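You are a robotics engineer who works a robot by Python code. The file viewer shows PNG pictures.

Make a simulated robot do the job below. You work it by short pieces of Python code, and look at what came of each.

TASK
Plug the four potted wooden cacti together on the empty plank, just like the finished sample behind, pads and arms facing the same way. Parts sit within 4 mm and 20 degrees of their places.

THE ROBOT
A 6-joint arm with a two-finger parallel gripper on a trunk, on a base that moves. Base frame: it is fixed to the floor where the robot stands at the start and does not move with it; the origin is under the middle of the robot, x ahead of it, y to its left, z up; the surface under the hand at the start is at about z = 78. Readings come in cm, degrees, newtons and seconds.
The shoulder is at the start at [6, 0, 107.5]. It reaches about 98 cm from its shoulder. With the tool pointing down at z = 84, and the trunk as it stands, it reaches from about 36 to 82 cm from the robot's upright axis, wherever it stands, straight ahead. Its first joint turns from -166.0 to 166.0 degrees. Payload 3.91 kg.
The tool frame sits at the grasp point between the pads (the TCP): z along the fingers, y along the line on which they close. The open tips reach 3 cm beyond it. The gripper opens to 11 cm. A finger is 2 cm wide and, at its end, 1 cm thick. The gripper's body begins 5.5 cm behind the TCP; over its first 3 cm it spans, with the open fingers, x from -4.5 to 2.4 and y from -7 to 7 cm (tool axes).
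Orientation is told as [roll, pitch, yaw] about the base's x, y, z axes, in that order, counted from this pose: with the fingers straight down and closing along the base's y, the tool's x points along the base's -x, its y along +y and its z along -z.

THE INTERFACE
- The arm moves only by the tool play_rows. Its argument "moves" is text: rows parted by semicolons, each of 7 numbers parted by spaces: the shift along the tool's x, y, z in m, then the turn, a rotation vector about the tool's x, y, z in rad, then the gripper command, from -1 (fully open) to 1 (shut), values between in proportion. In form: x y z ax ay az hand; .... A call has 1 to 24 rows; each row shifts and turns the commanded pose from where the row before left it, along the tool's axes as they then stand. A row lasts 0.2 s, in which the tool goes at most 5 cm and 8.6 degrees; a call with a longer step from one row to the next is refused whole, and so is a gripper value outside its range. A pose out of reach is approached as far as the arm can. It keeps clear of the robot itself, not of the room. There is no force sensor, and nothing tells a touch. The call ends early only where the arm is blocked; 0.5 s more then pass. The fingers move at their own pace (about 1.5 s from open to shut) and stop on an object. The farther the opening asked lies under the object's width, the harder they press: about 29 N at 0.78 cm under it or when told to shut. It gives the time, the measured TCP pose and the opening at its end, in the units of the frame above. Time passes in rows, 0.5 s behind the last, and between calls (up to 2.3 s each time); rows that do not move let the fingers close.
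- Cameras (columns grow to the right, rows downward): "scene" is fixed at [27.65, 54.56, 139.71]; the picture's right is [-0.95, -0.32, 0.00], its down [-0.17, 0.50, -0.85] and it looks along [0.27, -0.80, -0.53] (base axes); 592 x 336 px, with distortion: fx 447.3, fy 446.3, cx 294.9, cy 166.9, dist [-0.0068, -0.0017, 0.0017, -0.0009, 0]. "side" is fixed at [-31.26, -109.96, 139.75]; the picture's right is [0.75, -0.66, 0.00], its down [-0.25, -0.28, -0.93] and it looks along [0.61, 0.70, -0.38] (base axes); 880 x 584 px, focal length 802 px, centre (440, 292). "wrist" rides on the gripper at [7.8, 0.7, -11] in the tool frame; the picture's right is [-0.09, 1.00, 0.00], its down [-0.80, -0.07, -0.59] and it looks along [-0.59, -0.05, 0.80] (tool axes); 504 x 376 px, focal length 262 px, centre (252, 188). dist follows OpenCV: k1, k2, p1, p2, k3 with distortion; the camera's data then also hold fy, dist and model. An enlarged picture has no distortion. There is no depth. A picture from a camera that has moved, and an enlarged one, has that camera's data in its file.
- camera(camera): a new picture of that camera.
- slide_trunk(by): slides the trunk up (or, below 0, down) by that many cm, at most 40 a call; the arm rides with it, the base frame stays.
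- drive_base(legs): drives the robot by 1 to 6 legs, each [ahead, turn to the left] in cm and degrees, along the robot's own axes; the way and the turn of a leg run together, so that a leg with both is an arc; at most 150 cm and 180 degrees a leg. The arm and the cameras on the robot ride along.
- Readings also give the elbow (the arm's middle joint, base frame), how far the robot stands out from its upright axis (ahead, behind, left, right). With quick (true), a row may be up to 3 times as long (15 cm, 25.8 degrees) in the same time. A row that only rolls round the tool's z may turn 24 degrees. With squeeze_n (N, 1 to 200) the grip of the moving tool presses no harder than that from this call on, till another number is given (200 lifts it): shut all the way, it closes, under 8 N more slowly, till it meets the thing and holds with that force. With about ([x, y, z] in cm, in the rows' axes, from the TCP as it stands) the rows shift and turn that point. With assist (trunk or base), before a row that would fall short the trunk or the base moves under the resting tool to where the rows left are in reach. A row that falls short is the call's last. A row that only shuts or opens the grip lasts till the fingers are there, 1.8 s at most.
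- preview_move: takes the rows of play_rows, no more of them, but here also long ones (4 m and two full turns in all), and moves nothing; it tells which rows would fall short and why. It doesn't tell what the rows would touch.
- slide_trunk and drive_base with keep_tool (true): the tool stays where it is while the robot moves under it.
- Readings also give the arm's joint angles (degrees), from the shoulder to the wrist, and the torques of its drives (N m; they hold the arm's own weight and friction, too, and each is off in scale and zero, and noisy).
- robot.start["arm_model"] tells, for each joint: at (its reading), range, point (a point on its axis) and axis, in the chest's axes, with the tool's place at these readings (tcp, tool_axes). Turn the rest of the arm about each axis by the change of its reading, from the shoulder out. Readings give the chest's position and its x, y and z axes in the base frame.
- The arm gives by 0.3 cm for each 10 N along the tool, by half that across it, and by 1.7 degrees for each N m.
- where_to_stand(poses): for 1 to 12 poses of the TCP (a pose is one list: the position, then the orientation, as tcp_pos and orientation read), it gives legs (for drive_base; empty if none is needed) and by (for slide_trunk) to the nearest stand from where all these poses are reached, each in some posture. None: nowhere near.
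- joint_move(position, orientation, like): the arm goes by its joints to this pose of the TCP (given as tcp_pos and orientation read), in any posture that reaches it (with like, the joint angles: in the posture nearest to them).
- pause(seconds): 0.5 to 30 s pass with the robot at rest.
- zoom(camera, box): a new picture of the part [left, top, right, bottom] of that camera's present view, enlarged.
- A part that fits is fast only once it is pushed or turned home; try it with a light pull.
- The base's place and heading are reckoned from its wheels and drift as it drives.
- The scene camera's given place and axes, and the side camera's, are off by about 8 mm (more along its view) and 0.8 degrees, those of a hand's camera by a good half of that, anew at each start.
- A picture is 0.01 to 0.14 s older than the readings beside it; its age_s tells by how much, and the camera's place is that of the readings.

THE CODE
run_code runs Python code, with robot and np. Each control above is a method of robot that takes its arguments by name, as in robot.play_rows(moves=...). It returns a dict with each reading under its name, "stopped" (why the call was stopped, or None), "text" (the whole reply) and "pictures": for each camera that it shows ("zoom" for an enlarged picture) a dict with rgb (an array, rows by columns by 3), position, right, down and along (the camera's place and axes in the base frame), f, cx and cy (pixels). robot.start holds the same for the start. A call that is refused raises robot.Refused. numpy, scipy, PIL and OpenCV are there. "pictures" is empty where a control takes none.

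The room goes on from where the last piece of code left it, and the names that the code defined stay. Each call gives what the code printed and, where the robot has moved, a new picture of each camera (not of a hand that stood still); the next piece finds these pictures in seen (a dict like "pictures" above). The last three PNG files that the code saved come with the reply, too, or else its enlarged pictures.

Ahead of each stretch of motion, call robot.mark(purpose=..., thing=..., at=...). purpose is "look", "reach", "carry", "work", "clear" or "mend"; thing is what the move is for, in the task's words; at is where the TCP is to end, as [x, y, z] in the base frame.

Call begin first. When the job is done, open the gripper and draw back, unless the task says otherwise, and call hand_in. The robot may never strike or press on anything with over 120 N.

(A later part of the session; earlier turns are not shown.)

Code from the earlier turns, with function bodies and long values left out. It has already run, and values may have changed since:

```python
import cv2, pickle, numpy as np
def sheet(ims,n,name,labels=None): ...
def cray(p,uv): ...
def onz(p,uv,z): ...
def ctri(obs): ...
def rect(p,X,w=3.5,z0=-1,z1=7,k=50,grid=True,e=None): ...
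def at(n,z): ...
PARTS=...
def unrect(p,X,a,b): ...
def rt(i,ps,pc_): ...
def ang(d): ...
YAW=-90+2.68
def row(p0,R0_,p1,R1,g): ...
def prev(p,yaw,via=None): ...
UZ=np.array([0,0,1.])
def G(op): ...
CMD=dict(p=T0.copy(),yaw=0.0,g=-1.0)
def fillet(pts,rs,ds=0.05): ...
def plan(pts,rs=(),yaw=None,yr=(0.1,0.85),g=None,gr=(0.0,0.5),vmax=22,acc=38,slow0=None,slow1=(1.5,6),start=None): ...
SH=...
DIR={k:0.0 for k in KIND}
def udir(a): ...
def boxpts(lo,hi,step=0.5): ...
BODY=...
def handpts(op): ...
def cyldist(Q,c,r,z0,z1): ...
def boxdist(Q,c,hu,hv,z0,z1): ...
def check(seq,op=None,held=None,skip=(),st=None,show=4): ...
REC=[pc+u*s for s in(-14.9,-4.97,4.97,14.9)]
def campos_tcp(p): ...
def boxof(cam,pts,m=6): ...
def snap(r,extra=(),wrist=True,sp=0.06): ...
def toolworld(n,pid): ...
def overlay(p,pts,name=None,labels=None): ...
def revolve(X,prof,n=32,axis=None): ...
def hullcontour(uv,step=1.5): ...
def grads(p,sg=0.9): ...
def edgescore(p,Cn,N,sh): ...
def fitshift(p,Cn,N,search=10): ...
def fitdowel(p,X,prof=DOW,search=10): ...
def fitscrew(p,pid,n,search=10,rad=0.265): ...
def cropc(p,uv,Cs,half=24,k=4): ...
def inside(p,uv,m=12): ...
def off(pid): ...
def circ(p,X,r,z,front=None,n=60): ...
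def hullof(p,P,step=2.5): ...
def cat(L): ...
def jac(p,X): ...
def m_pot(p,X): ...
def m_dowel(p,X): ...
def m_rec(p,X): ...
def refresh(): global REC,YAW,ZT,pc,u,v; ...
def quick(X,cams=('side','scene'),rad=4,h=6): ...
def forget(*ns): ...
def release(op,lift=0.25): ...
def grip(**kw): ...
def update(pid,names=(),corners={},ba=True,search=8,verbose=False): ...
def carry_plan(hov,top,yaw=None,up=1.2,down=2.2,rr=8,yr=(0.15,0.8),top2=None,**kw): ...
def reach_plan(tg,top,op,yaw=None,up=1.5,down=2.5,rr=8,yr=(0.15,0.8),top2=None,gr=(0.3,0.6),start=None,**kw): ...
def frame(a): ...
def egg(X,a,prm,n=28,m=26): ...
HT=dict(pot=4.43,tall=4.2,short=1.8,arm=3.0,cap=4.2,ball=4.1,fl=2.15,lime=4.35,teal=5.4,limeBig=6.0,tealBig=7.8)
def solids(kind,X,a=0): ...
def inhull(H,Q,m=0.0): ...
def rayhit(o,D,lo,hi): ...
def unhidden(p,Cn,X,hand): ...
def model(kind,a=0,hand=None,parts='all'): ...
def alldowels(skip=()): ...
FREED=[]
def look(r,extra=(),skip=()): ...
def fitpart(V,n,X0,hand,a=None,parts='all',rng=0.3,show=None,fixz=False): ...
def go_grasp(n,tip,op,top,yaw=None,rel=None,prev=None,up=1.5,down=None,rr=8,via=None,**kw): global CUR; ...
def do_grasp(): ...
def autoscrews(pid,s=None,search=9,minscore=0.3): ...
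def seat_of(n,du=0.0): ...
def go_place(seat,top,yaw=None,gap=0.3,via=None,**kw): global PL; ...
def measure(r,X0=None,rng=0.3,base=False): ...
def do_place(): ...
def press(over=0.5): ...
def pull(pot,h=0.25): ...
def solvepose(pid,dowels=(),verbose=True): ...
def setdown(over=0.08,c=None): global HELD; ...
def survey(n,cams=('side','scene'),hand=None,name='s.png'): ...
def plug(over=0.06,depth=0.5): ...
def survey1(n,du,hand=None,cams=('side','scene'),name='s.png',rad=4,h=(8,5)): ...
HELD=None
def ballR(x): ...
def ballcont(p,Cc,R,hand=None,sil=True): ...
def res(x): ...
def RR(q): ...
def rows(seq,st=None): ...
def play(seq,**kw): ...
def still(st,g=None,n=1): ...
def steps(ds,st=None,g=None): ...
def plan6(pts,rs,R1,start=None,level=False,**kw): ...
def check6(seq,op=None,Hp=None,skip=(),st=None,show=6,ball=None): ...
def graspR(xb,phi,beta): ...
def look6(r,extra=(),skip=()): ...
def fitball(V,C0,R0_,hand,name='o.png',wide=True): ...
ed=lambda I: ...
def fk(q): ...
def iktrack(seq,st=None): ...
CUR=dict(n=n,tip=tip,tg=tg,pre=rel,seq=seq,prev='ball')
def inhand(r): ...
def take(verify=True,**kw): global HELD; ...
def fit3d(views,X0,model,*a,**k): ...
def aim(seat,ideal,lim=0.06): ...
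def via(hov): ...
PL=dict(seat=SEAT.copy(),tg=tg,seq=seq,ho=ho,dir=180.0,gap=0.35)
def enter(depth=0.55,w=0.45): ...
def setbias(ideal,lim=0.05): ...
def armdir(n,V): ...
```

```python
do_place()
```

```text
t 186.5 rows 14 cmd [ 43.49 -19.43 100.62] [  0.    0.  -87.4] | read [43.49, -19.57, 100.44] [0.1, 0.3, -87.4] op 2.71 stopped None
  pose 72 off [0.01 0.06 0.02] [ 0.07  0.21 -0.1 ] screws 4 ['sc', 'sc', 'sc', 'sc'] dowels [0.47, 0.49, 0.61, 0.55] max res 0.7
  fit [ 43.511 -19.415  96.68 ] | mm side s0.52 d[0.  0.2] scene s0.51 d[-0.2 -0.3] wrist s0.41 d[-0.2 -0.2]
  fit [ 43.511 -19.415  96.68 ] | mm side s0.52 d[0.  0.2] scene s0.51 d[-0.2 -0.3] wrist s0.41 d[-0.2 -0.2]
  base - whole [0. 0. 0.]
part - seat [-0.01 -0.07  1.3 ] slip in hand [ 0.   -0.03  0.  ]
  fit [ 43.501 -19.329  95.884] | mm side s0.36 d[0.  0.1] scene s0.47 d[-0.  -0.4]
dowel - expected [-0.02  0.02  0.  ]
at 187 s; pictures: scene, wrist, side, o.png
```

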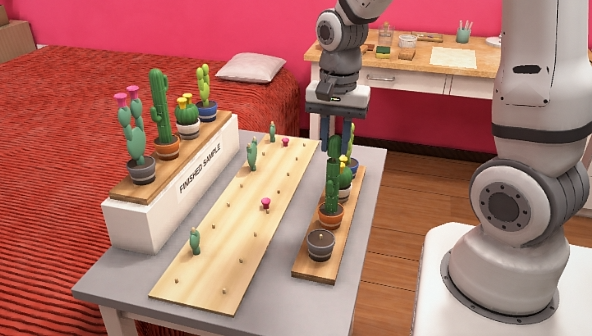

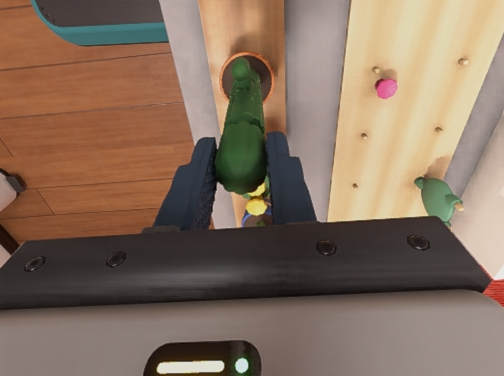

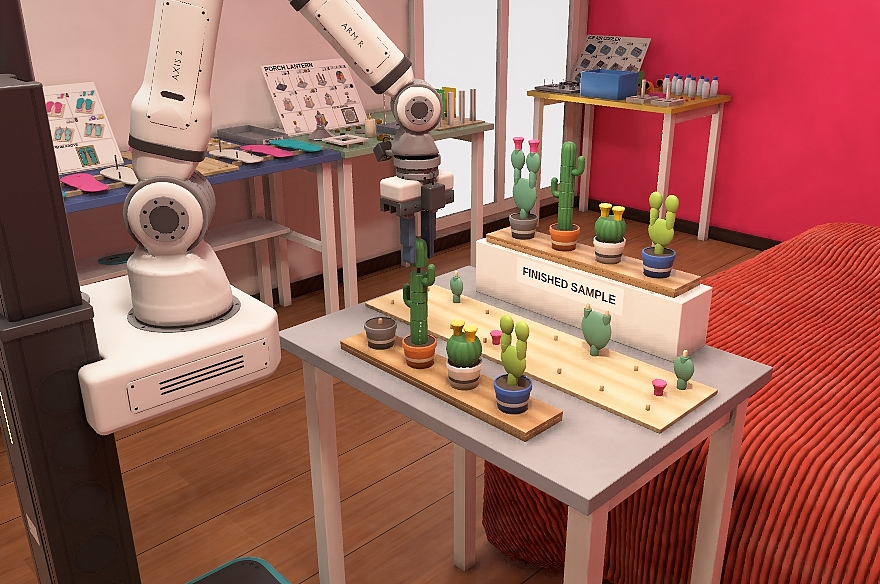

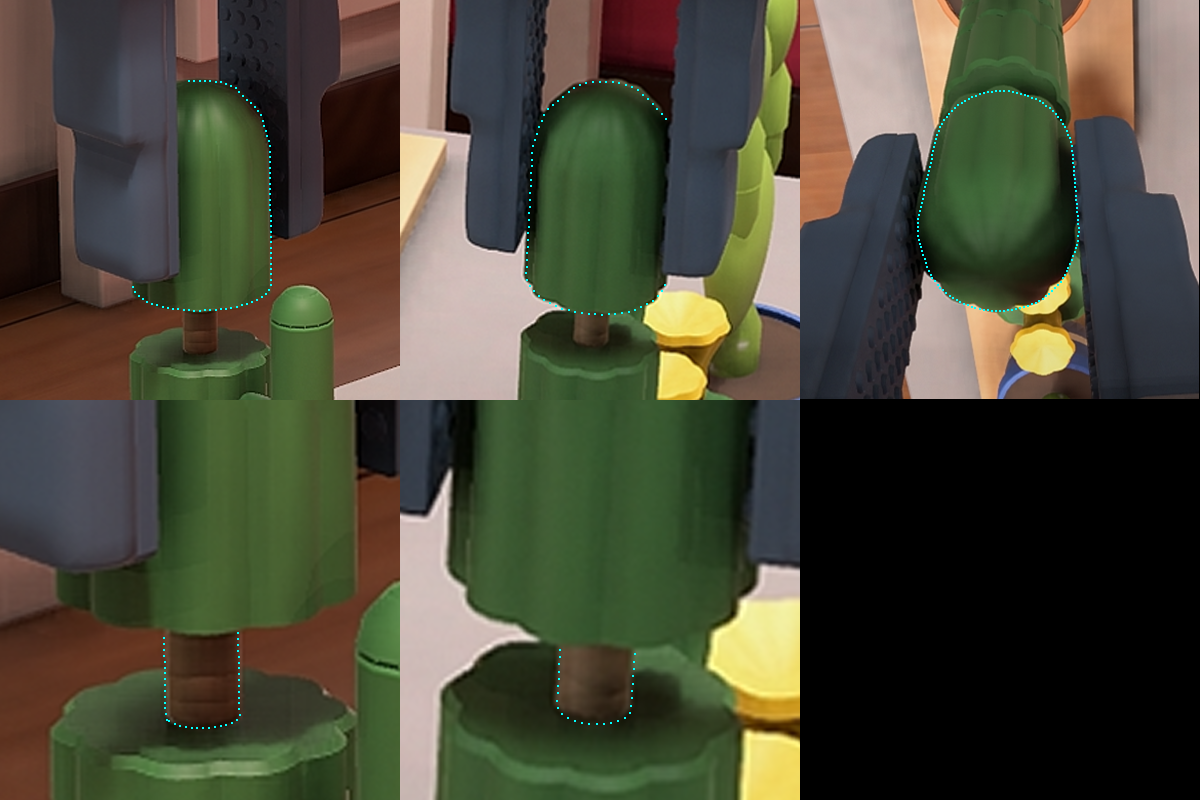

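```python
setbias(REC[1],0.02);plug(over=0.06)
```

```text
bias [-0.   -0.02  0.  ] seat - ideal [0.01 0.08]
correct [ 0.    0.05 -0.  ]
t 187.4 rows 3 cmd [ 43.5  -19.38  99.82] [  0.    0.  -87.4] | read [43.51, -19.53, 99.69] [0.1, 0.3, -87.4] op 2.71 stopped None
  pose 73 off [0.   0.02 0.1 ] [ 0.06  0.23 -0.09] screws 4 ['sc', 'sc', 'sc', 'sc'] dowels [0.46, 0.48, 0.6, 0.55] max res 0.6
  fit [ 43.521 -19.412  95.933] | mm side s0.52 d[-0.1  0.2] scene s0.54 d[-0.1 -0.5] wrist s0.38 d[-0.7 -0.3]
part - seat [ 0.   -0.07  0.55] slip in hand [ 0.01 -0.03 -0.03]
t 188.3 rows 2 cmd [ 43.5  -19.38  99.26] [  0.    0.  -87.4] | read [43.59, -19.57, 99.2] [0.1, 0.3, -87.4] op 2.71 stopped None
  pose 74 off [-0.   -0.03  0.04] [ 0.03  0.23 -0.03] screws 4 ['sc', 'sc', 'sc', 'sc'] dowels [0.44, 0.5, 0.62, 0.56] max res 0.8
  fit [ 43.475 -19.389  95.396] | mm side s0.43 d[0.  0.2] scene s0.43 d[-0.4  0.2] wrist s0.36 d[0. 0.]
SET: part - seat [-0.04 -0.04  0.01]
at 188 s; pictures: scene, wrist, side, o.png
```

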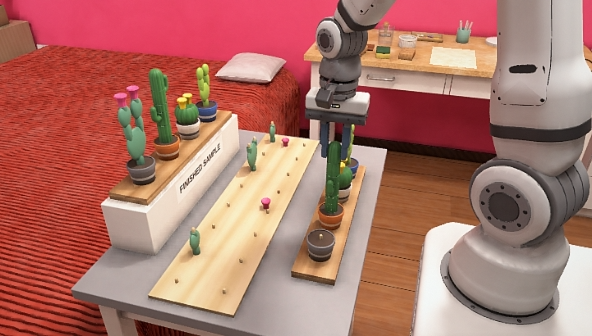

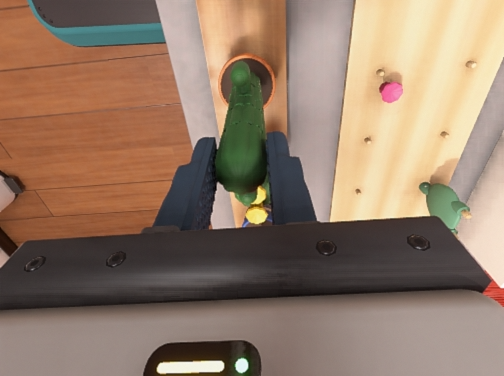

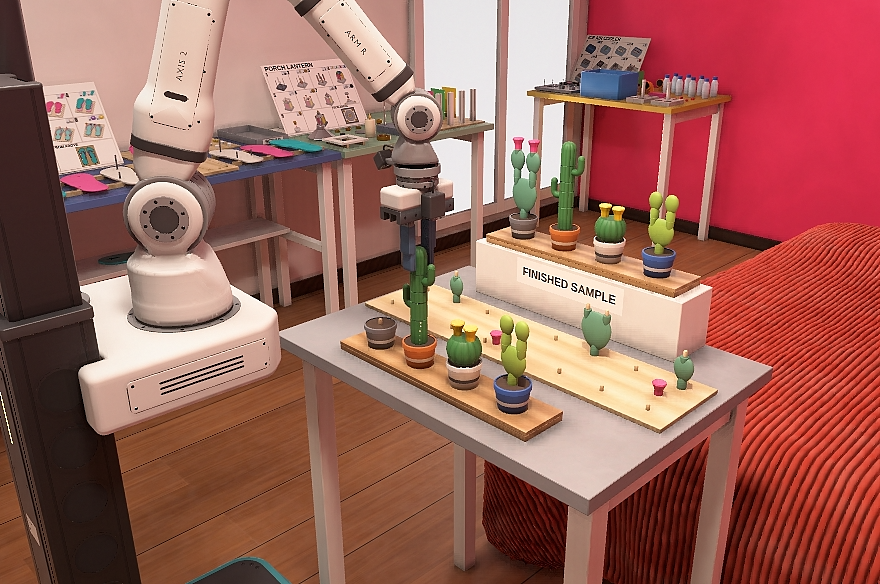

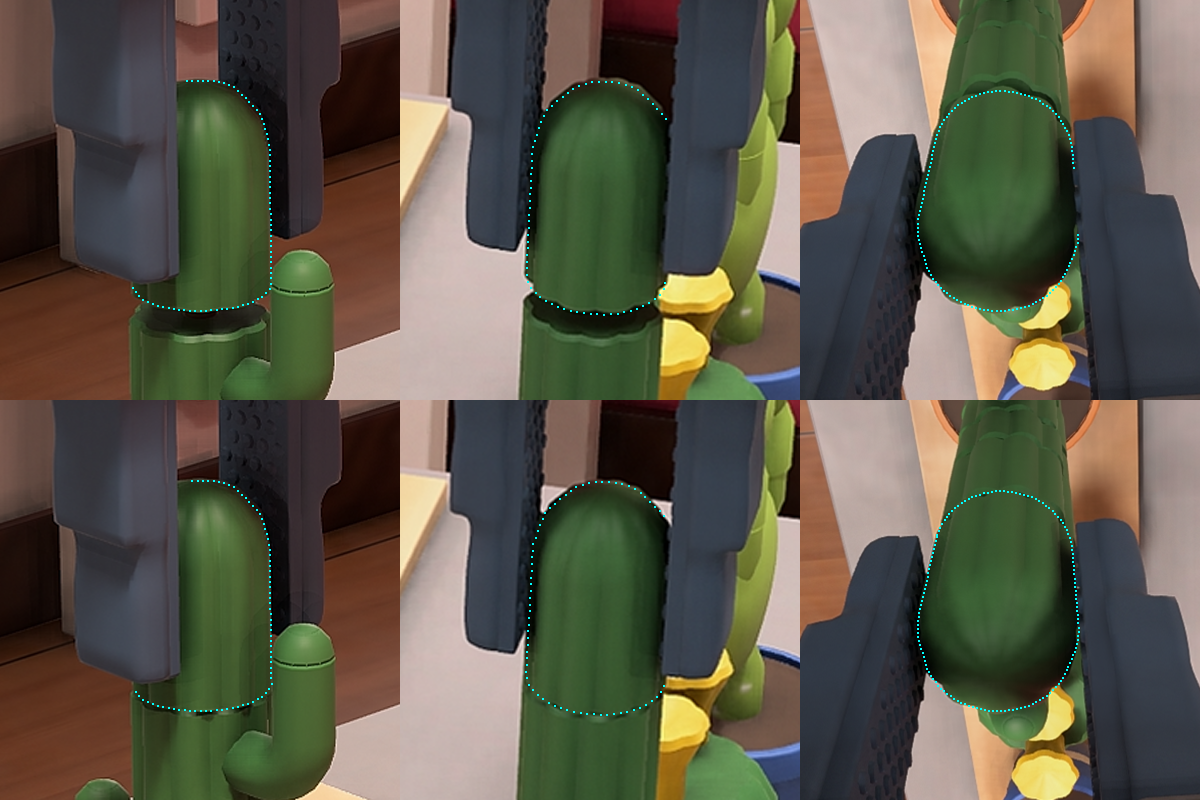

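```python
go_grasp('tealBig',1.0,3.6,105.5,rel=4.4,prev='cap',up=3.6,rr=7,top2=97,down=8.3)
print([q['p'].round(1).tolist() for q in CUR['seq']])
V=quick(PARTS['tealBig'],('side','scene'),4,10);sh=[]
X=fit3d(V,PARTS['tealBig'],model('tealBig',DIR['tealBig']),0.15,show=sh,fixz=True);sheet(sh,3,'o.png');print(X-PARTS['tealBig'])
```

```text
16 rows; clear: [('hand-tealBig', 0.68, 15), ('hand-cap', 0.73, 2), ('hand-pedestal', 0.85, 14), ('hand-armB', 1.39, 0)]
[[43.5, -19.4, 100.1], [43.5, -19.4, 102.3], [44.0, -19.7, 104.0], [46.0, -21.1, 104.3], [49.3, -23.2, 103.5], [52.7, -25.5, 102.3], [56.2, -27.7, 101.1], [59.7, -30.0, 100.0], [63.1, -32.3, 98.8], [66.3, -34.3, 96.7], [68.0, -35.5, 93.4], [68.3, -35.7, 89.2], [68.3, -35.7, 86.1], [68.3, -35.7, 84.5], [68.3, -35.7, 83.5], [68.3, -35.7, 82.7]]
  fit [ 68.291 -35.606  78.76 ] | mm side s0.64 d[-0.   0.1] scene s0.65 d[-0.1  0.2]
[-0.012 -0.012  0.   ]
at 188 s; pictures: scene, wrist, side, o.png
```

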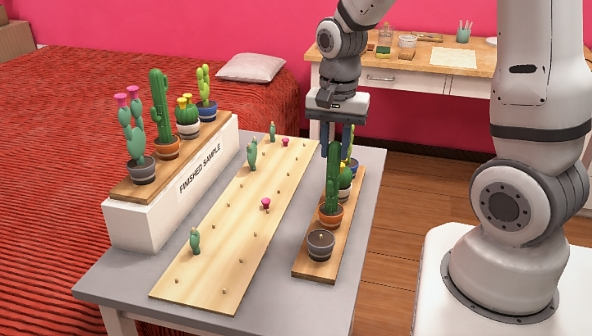

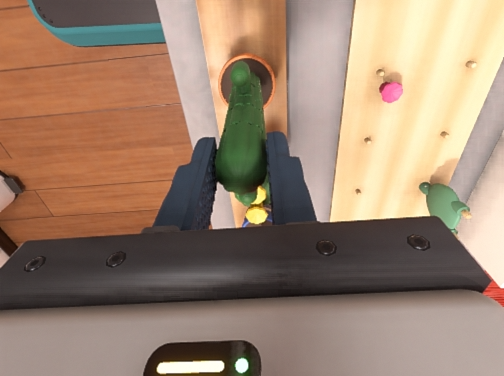

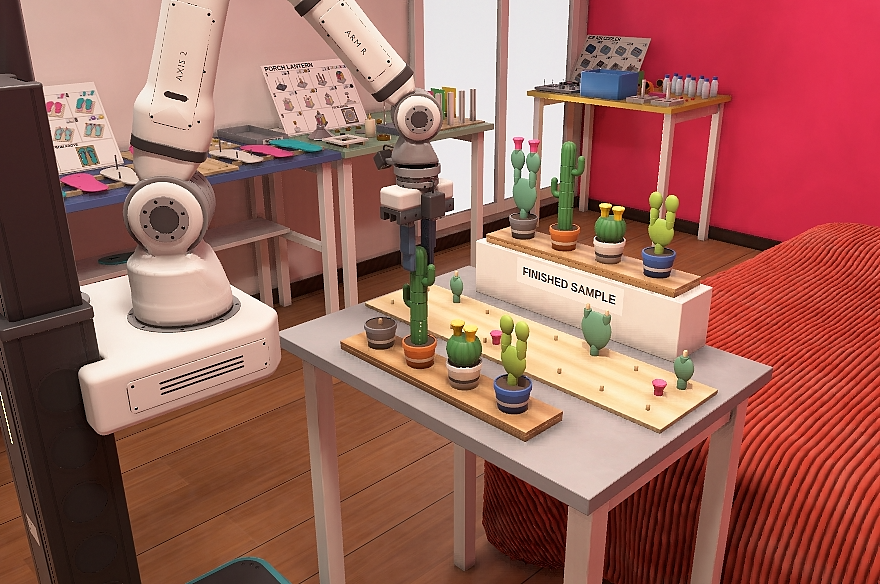

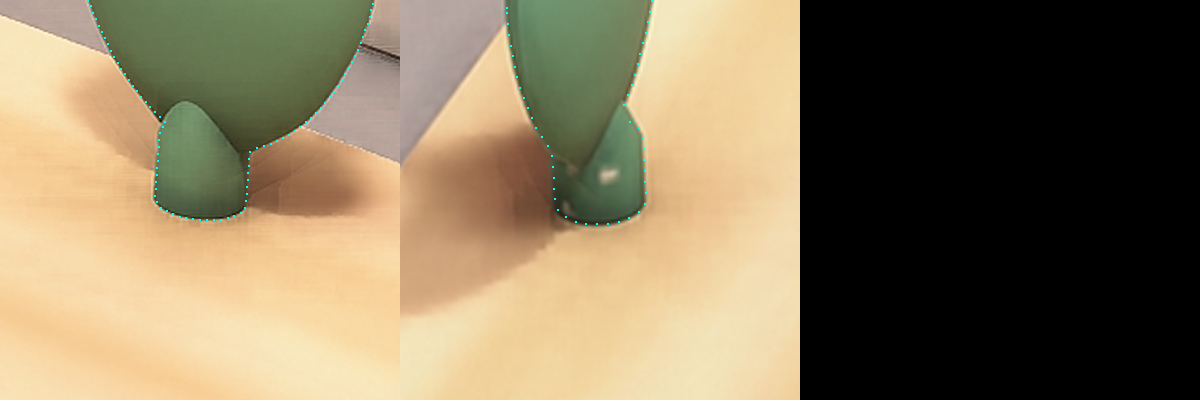

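```python
do_grasp();survey('grey');print(PARTS['grey'],PARTS['grey']-REC[0])
```

```text
t 188.8 rows 1 cmd [ 43.5  -19.38  99.26] [  0.    0.  -87.4] | read [43.59, -19.56, 99.18] [0.1, 0.3, -87.4] op 4.41 stopped None
t 192.5 rows 16 cmd [ 68.29 -35.66  82.74] [  0.    0.  -87.4] | read [68.25, -35.57, 82.72] [-0.1, -0.1, -87.4] op 3.65 stopped None
  pose 75 off [-0.08  0.04 -0.13] [-0.01 -0.03 -0.03] screws 3 ['sc', 'sc', 'sc'] dowels [0.6] max res 0.6
  fit [ 68.291 -35.606  78.76 ] | mm side s0.50 d[ 0.1 -0.1] scene s0.66 d[-0.1  0.2] wrist s0.55 d[ 0.  -0.6]
part moved [-0.01 -0.01  0.  ] part - hand: along tool x,y [0.03 0.09] z -3.85
  fit [43.015 -9.534 83.862] | mm side s0.63 d[-0.  -0.1] scene s0.52 d[0. 0.]
survey grey moved [ 0.   -0.02 -0.04] 
[43.01510655 -9.53362103 78.94203124] [-0.0346752  -0.06930788  0.00201666]
at 192 s; pictures: scene, wrist, side, o.png, s.png
```

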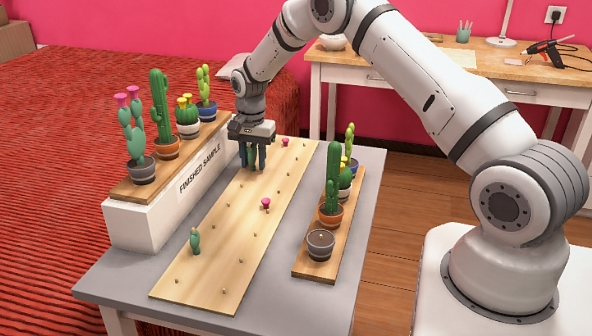

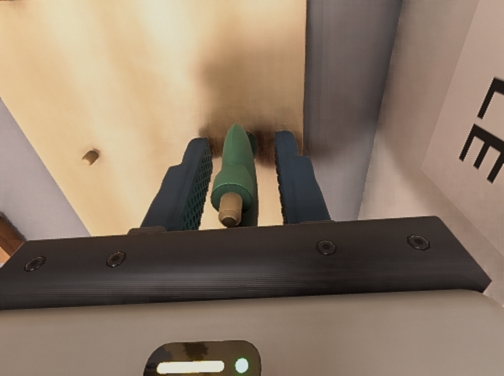

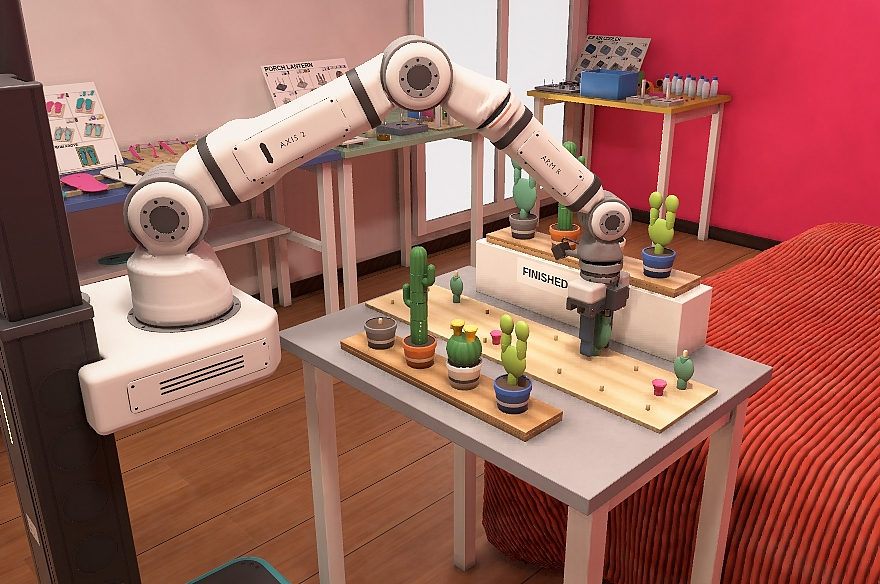

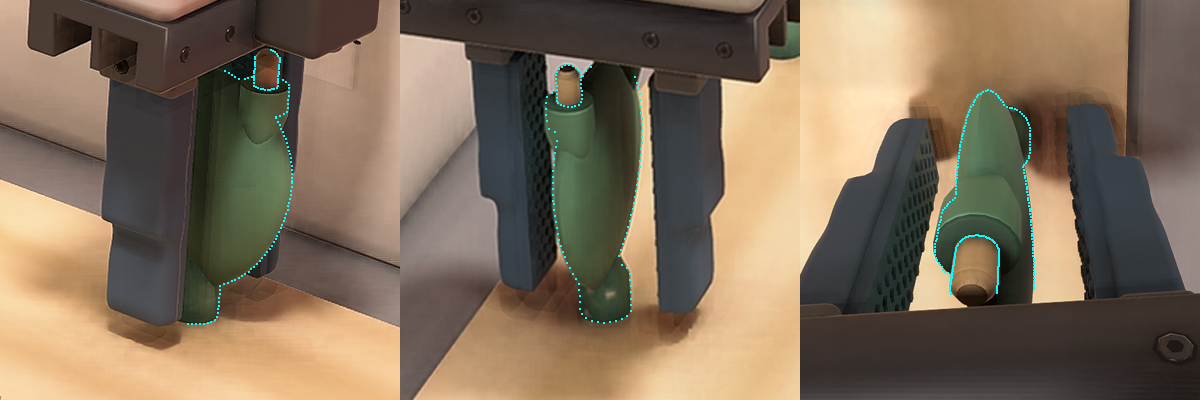

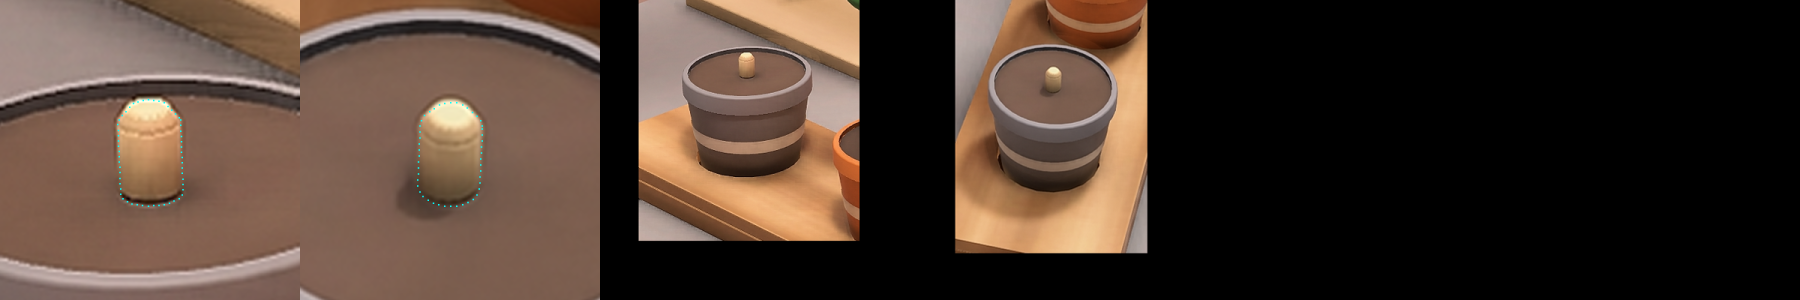

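```python
take()
def via_big(hov):
    st=dict(CMD,g=1.0);a=CMD['p'].copy();a[2]=92.5
    m=np.array([56.5,-11.5,94.5]);b=np.array([hov[0],hov[1],94.0])
    return plan([a,m,b,hov],[(7.5,7),(14,8),(4.5,3.2)],yaw=CMD['yaw'],slow0=(1.0,6),slow1=(2.0,4.5),start=st,g=1.0)
go_place(aim(seat_of('grey'),REC[0],0.03),0,via=via_big);PL['seat']=seat_of('grey')
print([q['p'].round(1).tolist() for q in PL['seq']])
print(BODY.min(0),BODY.max(0))
```

```text
t 194.3 rows 2 cmd [ 68.35 -35.66  82.74] [  0.    0.  -87.4] | read [68.39, -35.68, 82.72] [-0.2, -0.1, -87.4] op 1.45 stopped None
  pose 76 off [-0.07  0.14 -0.12] [-0.1  -0.06 -0.01] screws 3 ['sc', 'sc', 'sc'] dowels [0.59] max res 0.8
  fit [ 68.296 -35.6    78.757] | mm side s0.50 d[ 0.1 -0.1] scene s0.49 d[-0.1  0.2] wrist s0.50 d[-0.1 -0.3]
in hand [ 0.02 -0.07 -3.86] expected [-0.    0.02 -3.85]
17 rows; clear: [('part-grey', 0.45, 16), ('hand-pedestal', 0.79, 0), ('hand-grey', 1.22, 16), ('hand-splank', 1.49, 0), ('hand-cap', 2.19, 10)]
[[68.4, -35.7, 83.5], [68.4, -35.7, 85.1], [68.2, -35.3, 88.1], [67.4, -33.6, 91.3], [65.8, -30.4, 92.9], [63.9, -26.6, 93.3], [62.0, -22.8, 93.6], [59.9, -19.1, 93.9], [57.5, -15.6, 94.1], [54.5, -12.7, 94.3], [50.7, -10.7, 94.3], [46.6, -10.0, 94.1], [43.8, -9.6, 93.0], [43.0, -9.5, 91.0], [43.0, -9.5, 90.0], [43.0, -9.5, 89.1], [43.0, -9.5, 88.5]]
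[ -5.  -7. -20.] [11.   7.  -5.5]
at 194 s; pictures: scene, wrist, side, o.png, p.png
```

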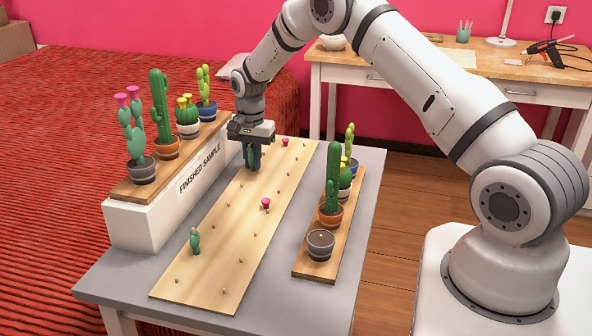

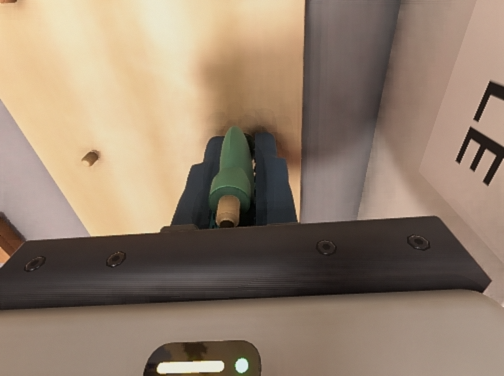

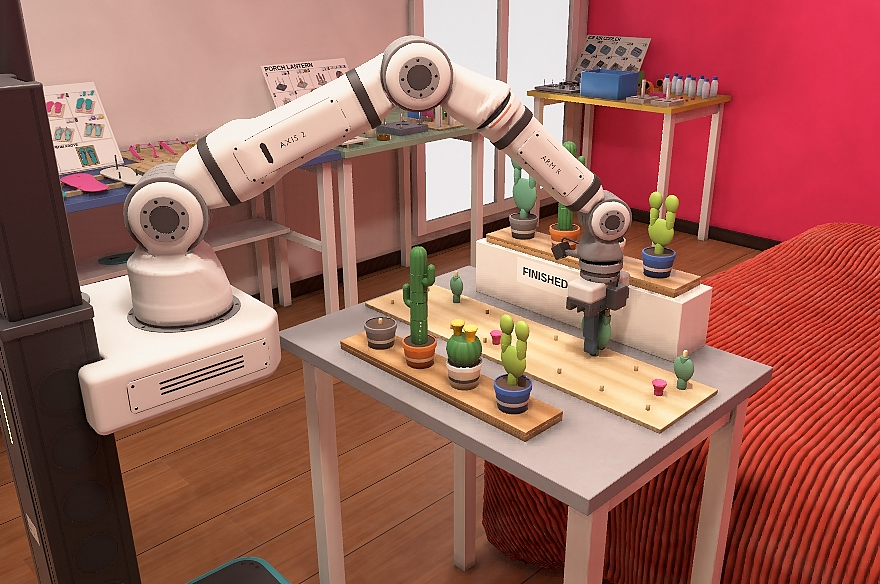

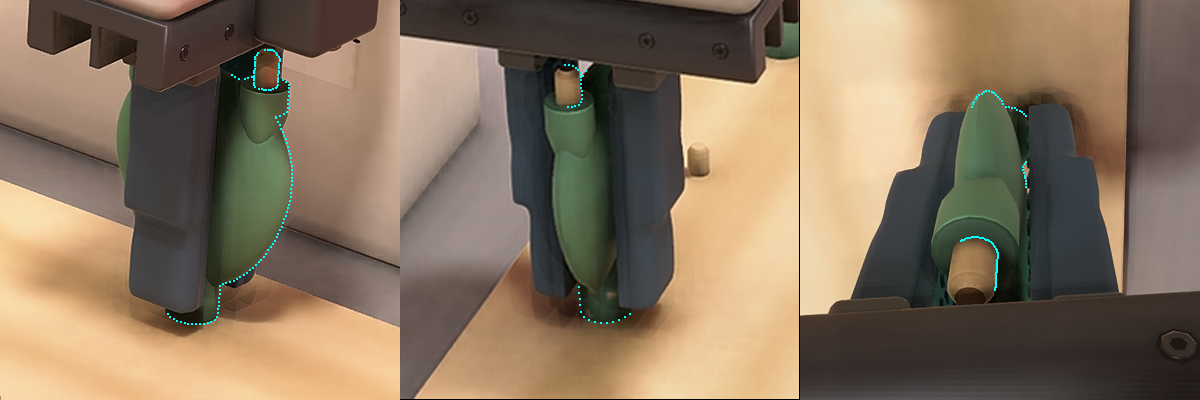

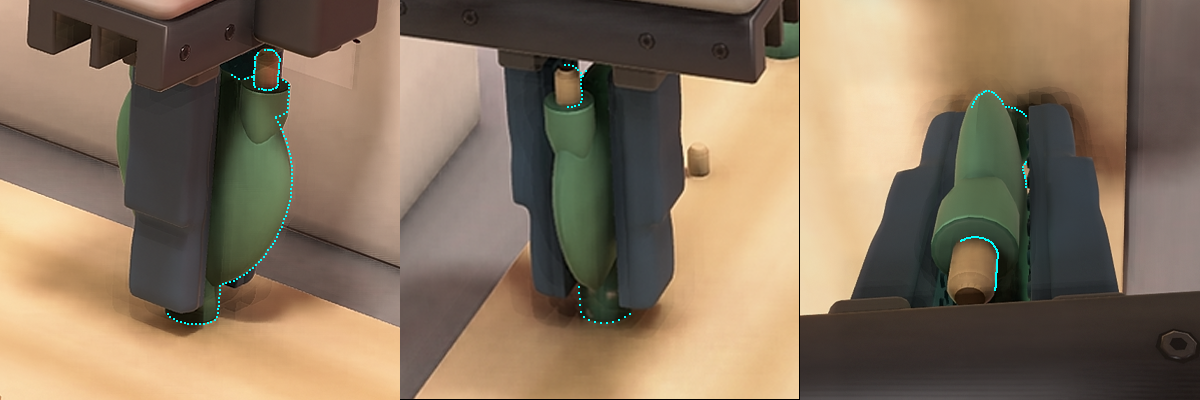

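```python
do_place();FREED.append(HELD['home']+0.46*UZ)
```

```text
t 198.1 rows 17 cmd [43.  -9.5 88.5] [  0.    0.  -87.4] | read [43.1, -9.52, 88.59] [-0.1, 0.2, -87.3] op 1.45 stopped None
  pose 77 off [0.05 0.04 0.1 ] [-0.04  0.17 -0.06] screws 3 ['sc', 'sc', 'sc'] dowels [0.45, 0.62] max res 0.8
  fit [43.053 -9.485 84.784] | mm side s0.63 d[-0.1  0.1] scene s0.49 d[0.3 0.1] wrist s0.55 d[0.2 0.2]
  fit [43.032 -9.476 84.784] | mm side s0.61 d[-0.1  0.3] scene s0.42 d[0.2 0.1] wrist s0.46 d[0.3 0.1]
  base - whole [-0.02  0.01  0.  ]
part - seat [0.04 0.05 1.42] slip in hand [-0.01  0.05  0.04]
  fit [43.032 -9.551 83.862] | mm side s0.53 d[-0.3 -0.6] scene s0.37 d[-0.1 -0.5] wrist s0.43 d[0.4 0.5]
dowel - expected [ 0.02 -0.02  0.  ]
at 198 s; pictures: scene, wrist, side, o.png
```

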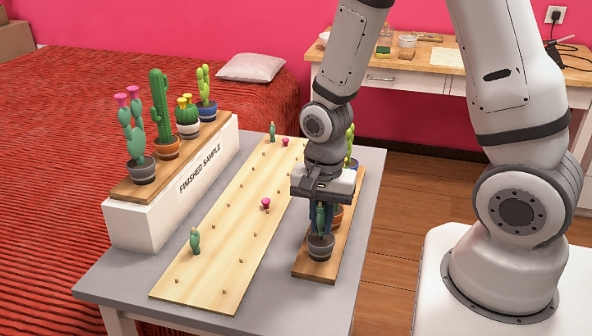

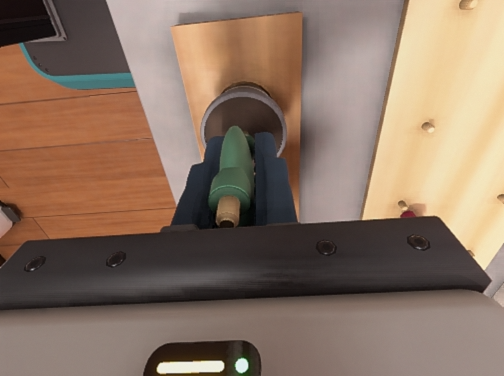

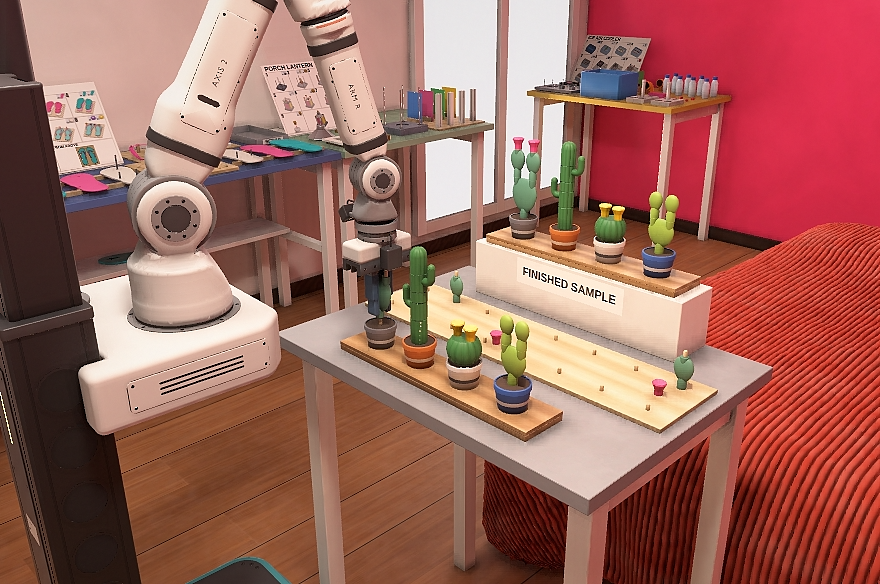

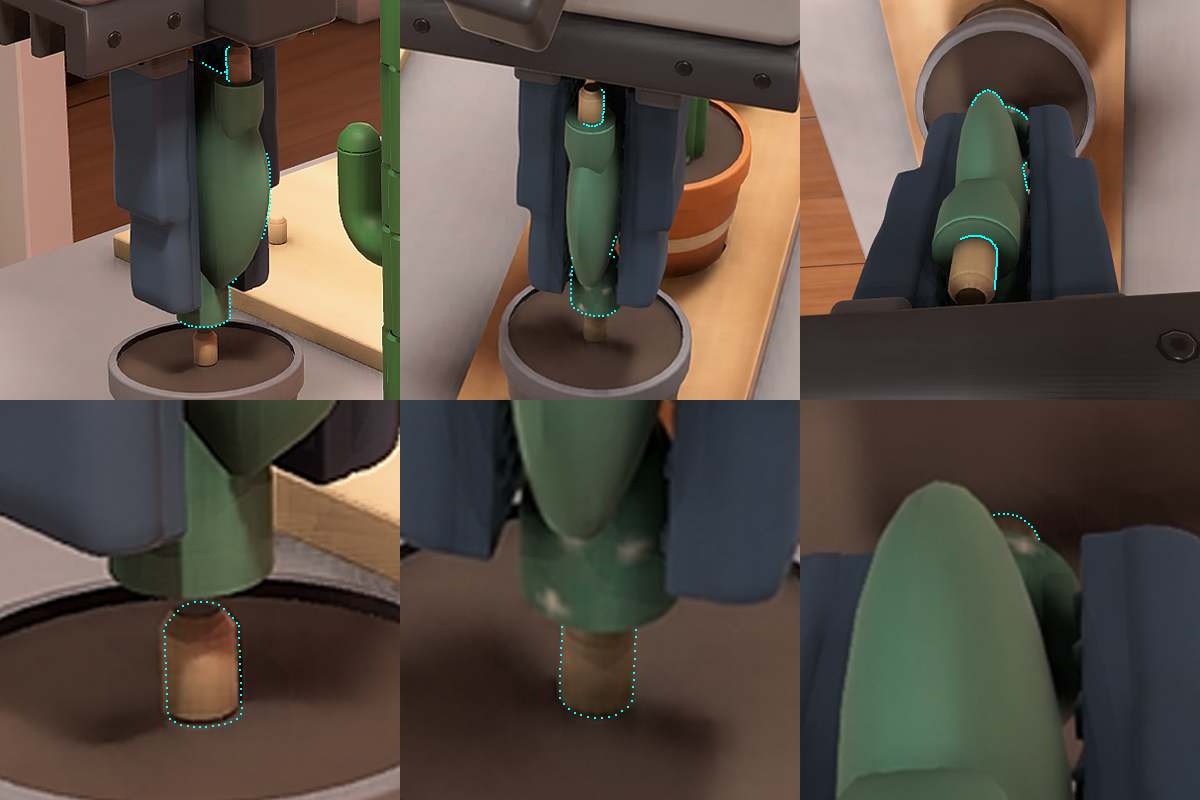

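```python
setbias(REC[0],0.03);plug(over=0.08)
```

```text
bias [0.01 0.03 0.  ] seat - ideal [-0.03 -0.07]
correct [-0.01 -0.04 -0.  ]
t 198.9 rows 2 cmd [42.99 -9.54 87.64] [  0.    0.  -87.4] | read [43.12, -9.65, 87.66] [-0.1, 0.2, -87.3] op 1.45 stopped None
  pose 78 off [0.03 0.08 0.07] [-0.03  0.12 -0.1 ] screws 3 ['sc', 'sc', 'sc'] dowels [0.48] max res 0.4
  fit [43.032 -9.506 83.874] | mm side s0.61 d[-0.   0.1] scene s0.55 d[0.1 0.2] wrist s0.55 d[0.2 0. ]
part - seat [0.02 0.03 0.51] slip in hand [-0.01  0.03  0.02]
t 199.5 rows 2 cmd [42.99 -9.54 87.08] [  0.    0.  -87.4] | read [43.08, -9.57, 87.23] [-0.1, 0.2, -87.3] op 1.45 stopped None
  pose 79 off [-0.03  0.03  0.11] [-0.05  0.12 -0.06] screws 3 ['sc', 'sc', 'sc'] dowels [0.47] max res 0.2
  fit [42.972 -9.534 83.369] | mm side s0.54 d[-0.1  0. ] scene s0.44 d[ 0.1 -0.5] wrist s0.53 d[0.1 0.2]
SET: part - seat [-0.04  0.    0.01]
at 200 s; pictures: scene, wrist, side, o.png
```

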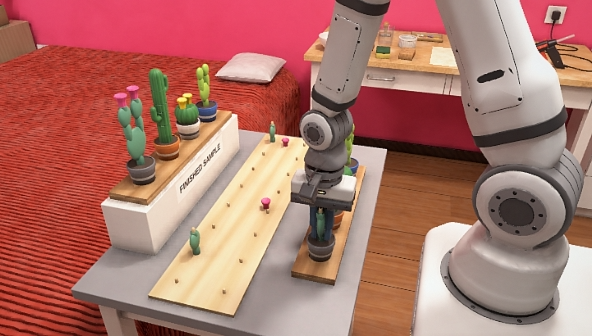

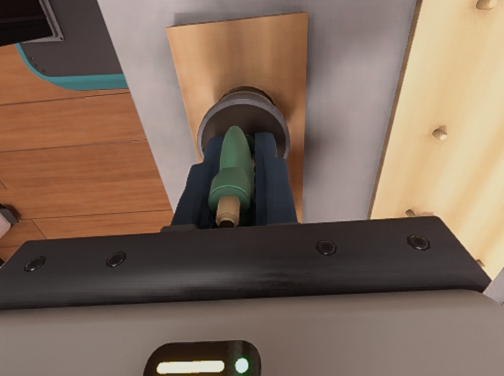

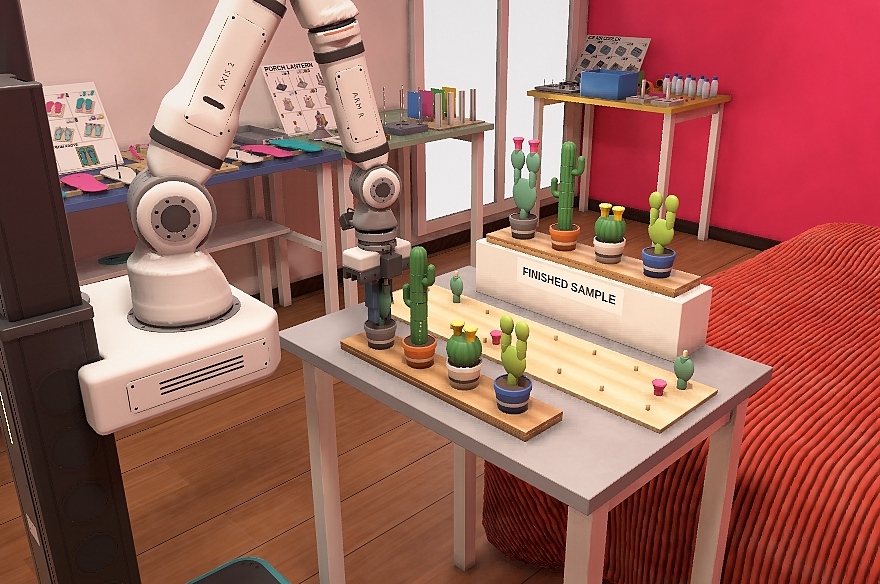

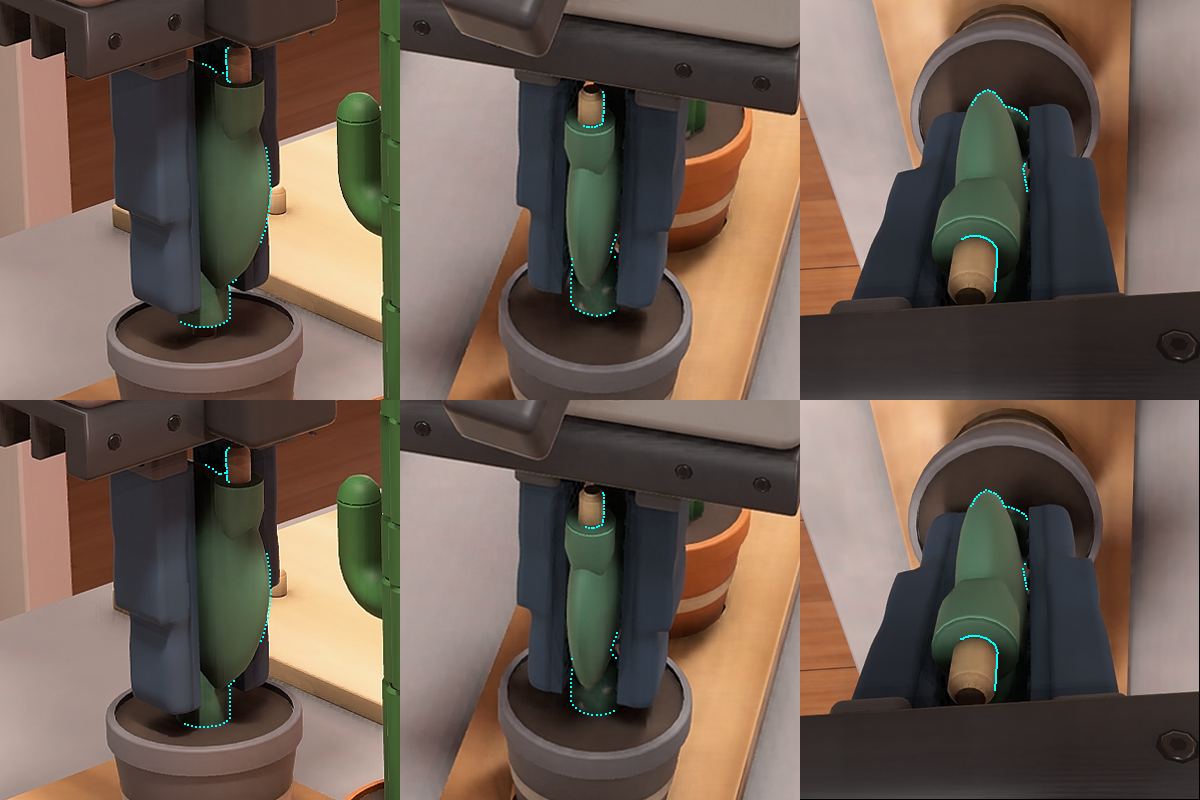

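```python
V=quick(PARTS['teal2'],('side','scene'),3,7);sh=[]
X=fit3d(V,PARTS['teal2'],model('teal',DIR['teal2']),0.15,show=sh,fixz=True,half=4,zc=3);sheet(sh,3,'o.png');print(X-PARTS['teal2'])
def via_t2(tg,st):
    a=st['p'].copy();a[2]=98.5;m=np.array([54.5,-15.5,97.5]);b=np.array([tg[0],tg[1],92.0])
    return plan([a,m,b,tg],[(8.6,2.6),(7,10),(8,3.6)],yaw=YAW,g=G(3.0),gr=(0.3,0.6),start=st,slow1=(2.5,5.5))
go_grasp('teal2',0.6,3.0,0,rel=3.2,prev='tealBig',via=via_t2)
print([q['p'].round(1).tolist() for q in CUR['seq']])
```

```text
fit [ 69.058 -51.992  78.76 ] | mm side s0.70 d[0.  0.1] scene s0.73 d[0.  0.1]
[0. 0. 0.]
22 rows; clear: [('hand-tealBig', 0.69, 0), ('hand-pink2', 0.76, 21), ('hand-teal2', 0.76, 21), ('hand-grey', 0.81, 0)]
[[43.0, -9.5, 87.9], [43.0, -9.5, 90.2], [43.2, -9.6, 93.9], [43.9, -10.0, 97.2], [45.2, -10.7, 98.3], [47.6, -11.9, 98.1], [50.9, -14.0, 97.8], [53.9, -17.1, 97.3], [56.3, -20.7, 96.7], [58.1, -24.6, 96.1], [59.7, -28.6, 95.5], [61.3, -32.6, 94.9], [62.9, -36.6, 94.3], [64.5, -40.6, 93.7], [66.1, -44.6, 93.1], [67.6, -48.5, 92.2], [68.8, -51.4, 90.4], [69.0, -52.1, 87.8], [69.0, -52.1, 85.4], [69.0, -52.1, 84.2], [69.0, -52.1, 83.1], [69.0, -52.1, 82.3]]
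at 200 s; pictures: scene, wrist, side, o.png
```

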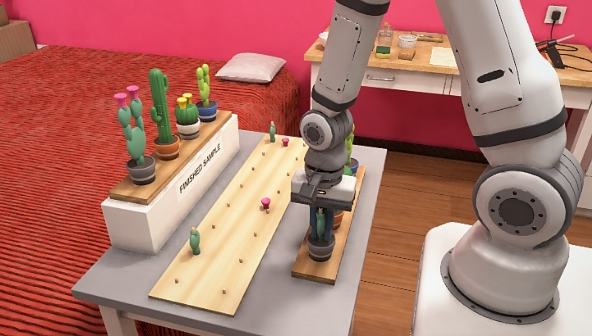

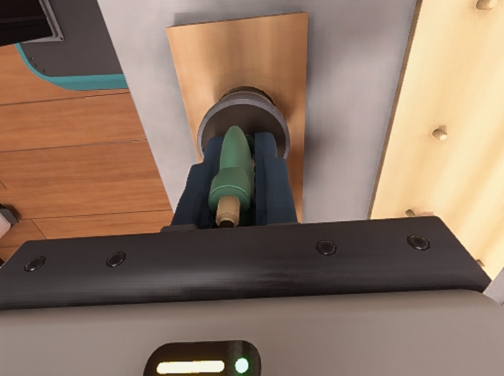

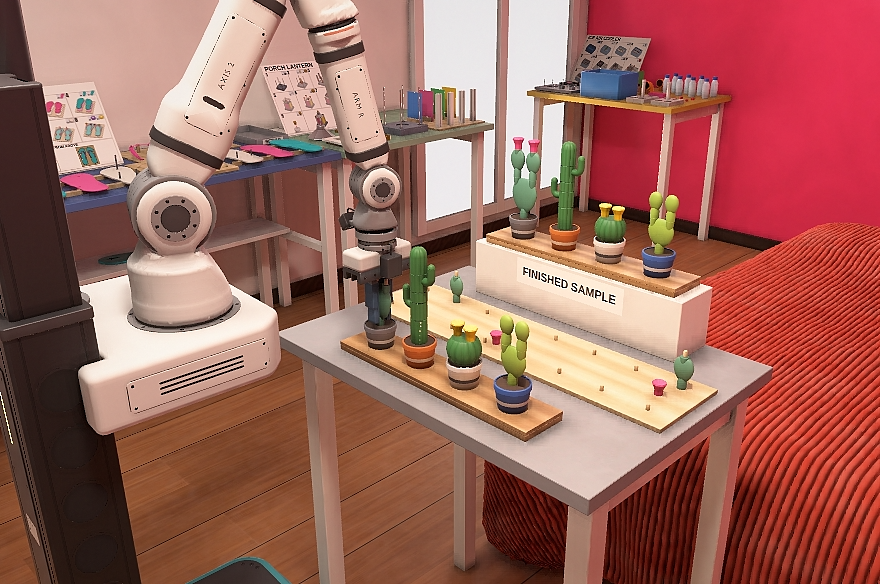

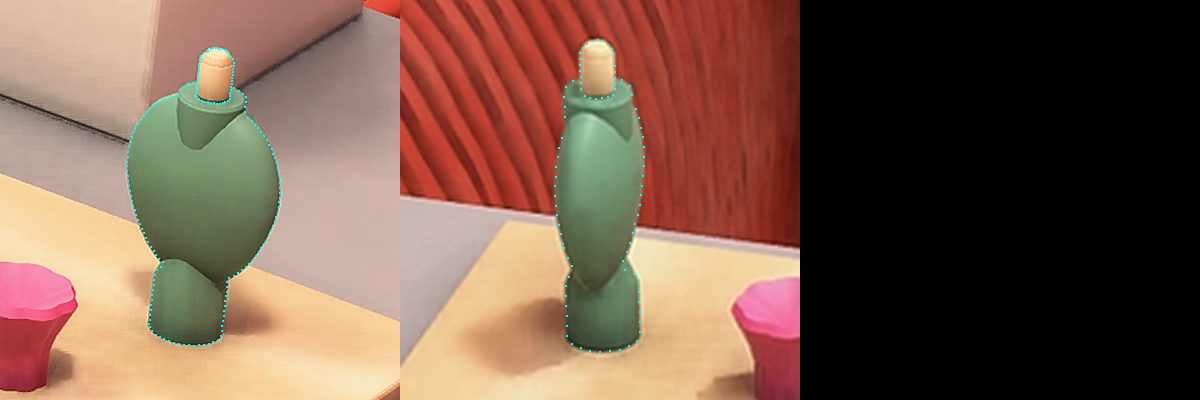

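```python
def via_t2(tg,st):
    a=st['p'].copy();a[2]=98.5;m=np.array([54.5,-15.5,97.5]);b=np.array([tg[0],tg[1],93.0])
    return plan([a,m,b,tg],[(4.5,3.2),(7,10),(7,3.4)],yaw=YAW,g=G(3.1),gr=(0.3,0.6),start=st,slow1=(3.0,6.0))
go_grasp('teal2',0.6,3.1,0,rel=3.1,prev='tealBig',via=via_t2)
print([q['p'].round(1).tolist() for q in CUR['seq']]);assert len(CUR['seq'])<=24
do_grasp();survey('tealBig');print(PARTS['tealBig'],PARTS['tealBig']-REC[0])
```

```text
22 rows; clear: [('hand-tealBig', 0.7, 0), ('hand-pink2', 0.71, 21), ('hand-teal2', 0.81, 21), ('hand-grey', 0.82, 0)]
[[43.0, -9.5, 87.9], [43.0, -9.5, 90.2], [43.0, -9.5, 93.9], [43.6, -9.9, 97.2], [45.5, -10.8, 98.3], [48.7, -12.5, 98.0], [52.1, -15.1, 97.6], [54.9, -18.4, 97.2], [57.0, -22.2, 96.7], [58.7, -26.1, 96.2], [60.3, -30.2, 95.7], [61.9, -34.2, 95.2], [63.5, -38.2, 94.7], [65.1, -42.2, 94.2], [66.7, -46.2, 93.7], [68.2, -50.0, 92.6], [69.0, -51.9, 90.6], [69.0, -52.1, 87.7], [69.0, -52.1, 85.5], [69.0, -52.1, 84.3], [69.0, -52.1, 83.1], [69.0, -52.1, 82.3]]
t 200.3 rows 1 cmd [42.99 -9.54 87.08] [  0.    0.  -87.4] | read [42.98, -9.64, 87.08] [-0.1, 0.2, -87.3] op 3.13 stopped None
t 205.2 rows 22 cmd [ 69.05 -52.06  82.34] [  0.    0.  -87.4] | read [69.13, -52.05, 82.03] [-0.1, 0.2, -87.3] op 3.13 stopped None
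  pose 80 off [-0.02  0.02 -0.21] [-0.06  0.09 -0.03] screws 3 ['sc', 'sc', 'sc'] dowels [0.58] max res 0.4
  fit [ 69.058 -52.001  78.76 ] | mm side s0.50 d[0.1 0. ] scene s0.65 d[-0.   0.2] wrist s0.62 d[ 0.  -0.3]
part moved [ 0.   -0.01  0.  ] part - hand: along tool x,y [0.04 0.03] z -3.37
  fit [42.836 -7.615 91.674] | mm side s0.81 d[0.  0.1] scene s0.64 d[-0. -0.]
  fit [ 43.016 -11.417  91.662] | mm side s0.73 d[-0.1 -0. ] scene s0.72 d[ 0.  -0.1]
survey tealBig moved [-0.09  0.02  0.01] dir 0.1 dz -0.01 dist 3.81 
[42.92582083 -9.51576389 83.36803124] [-0.12396091 -0.05145073  4.42801666]
at 205 s; pictures: scene, wrist, side, o.png, s.png
```

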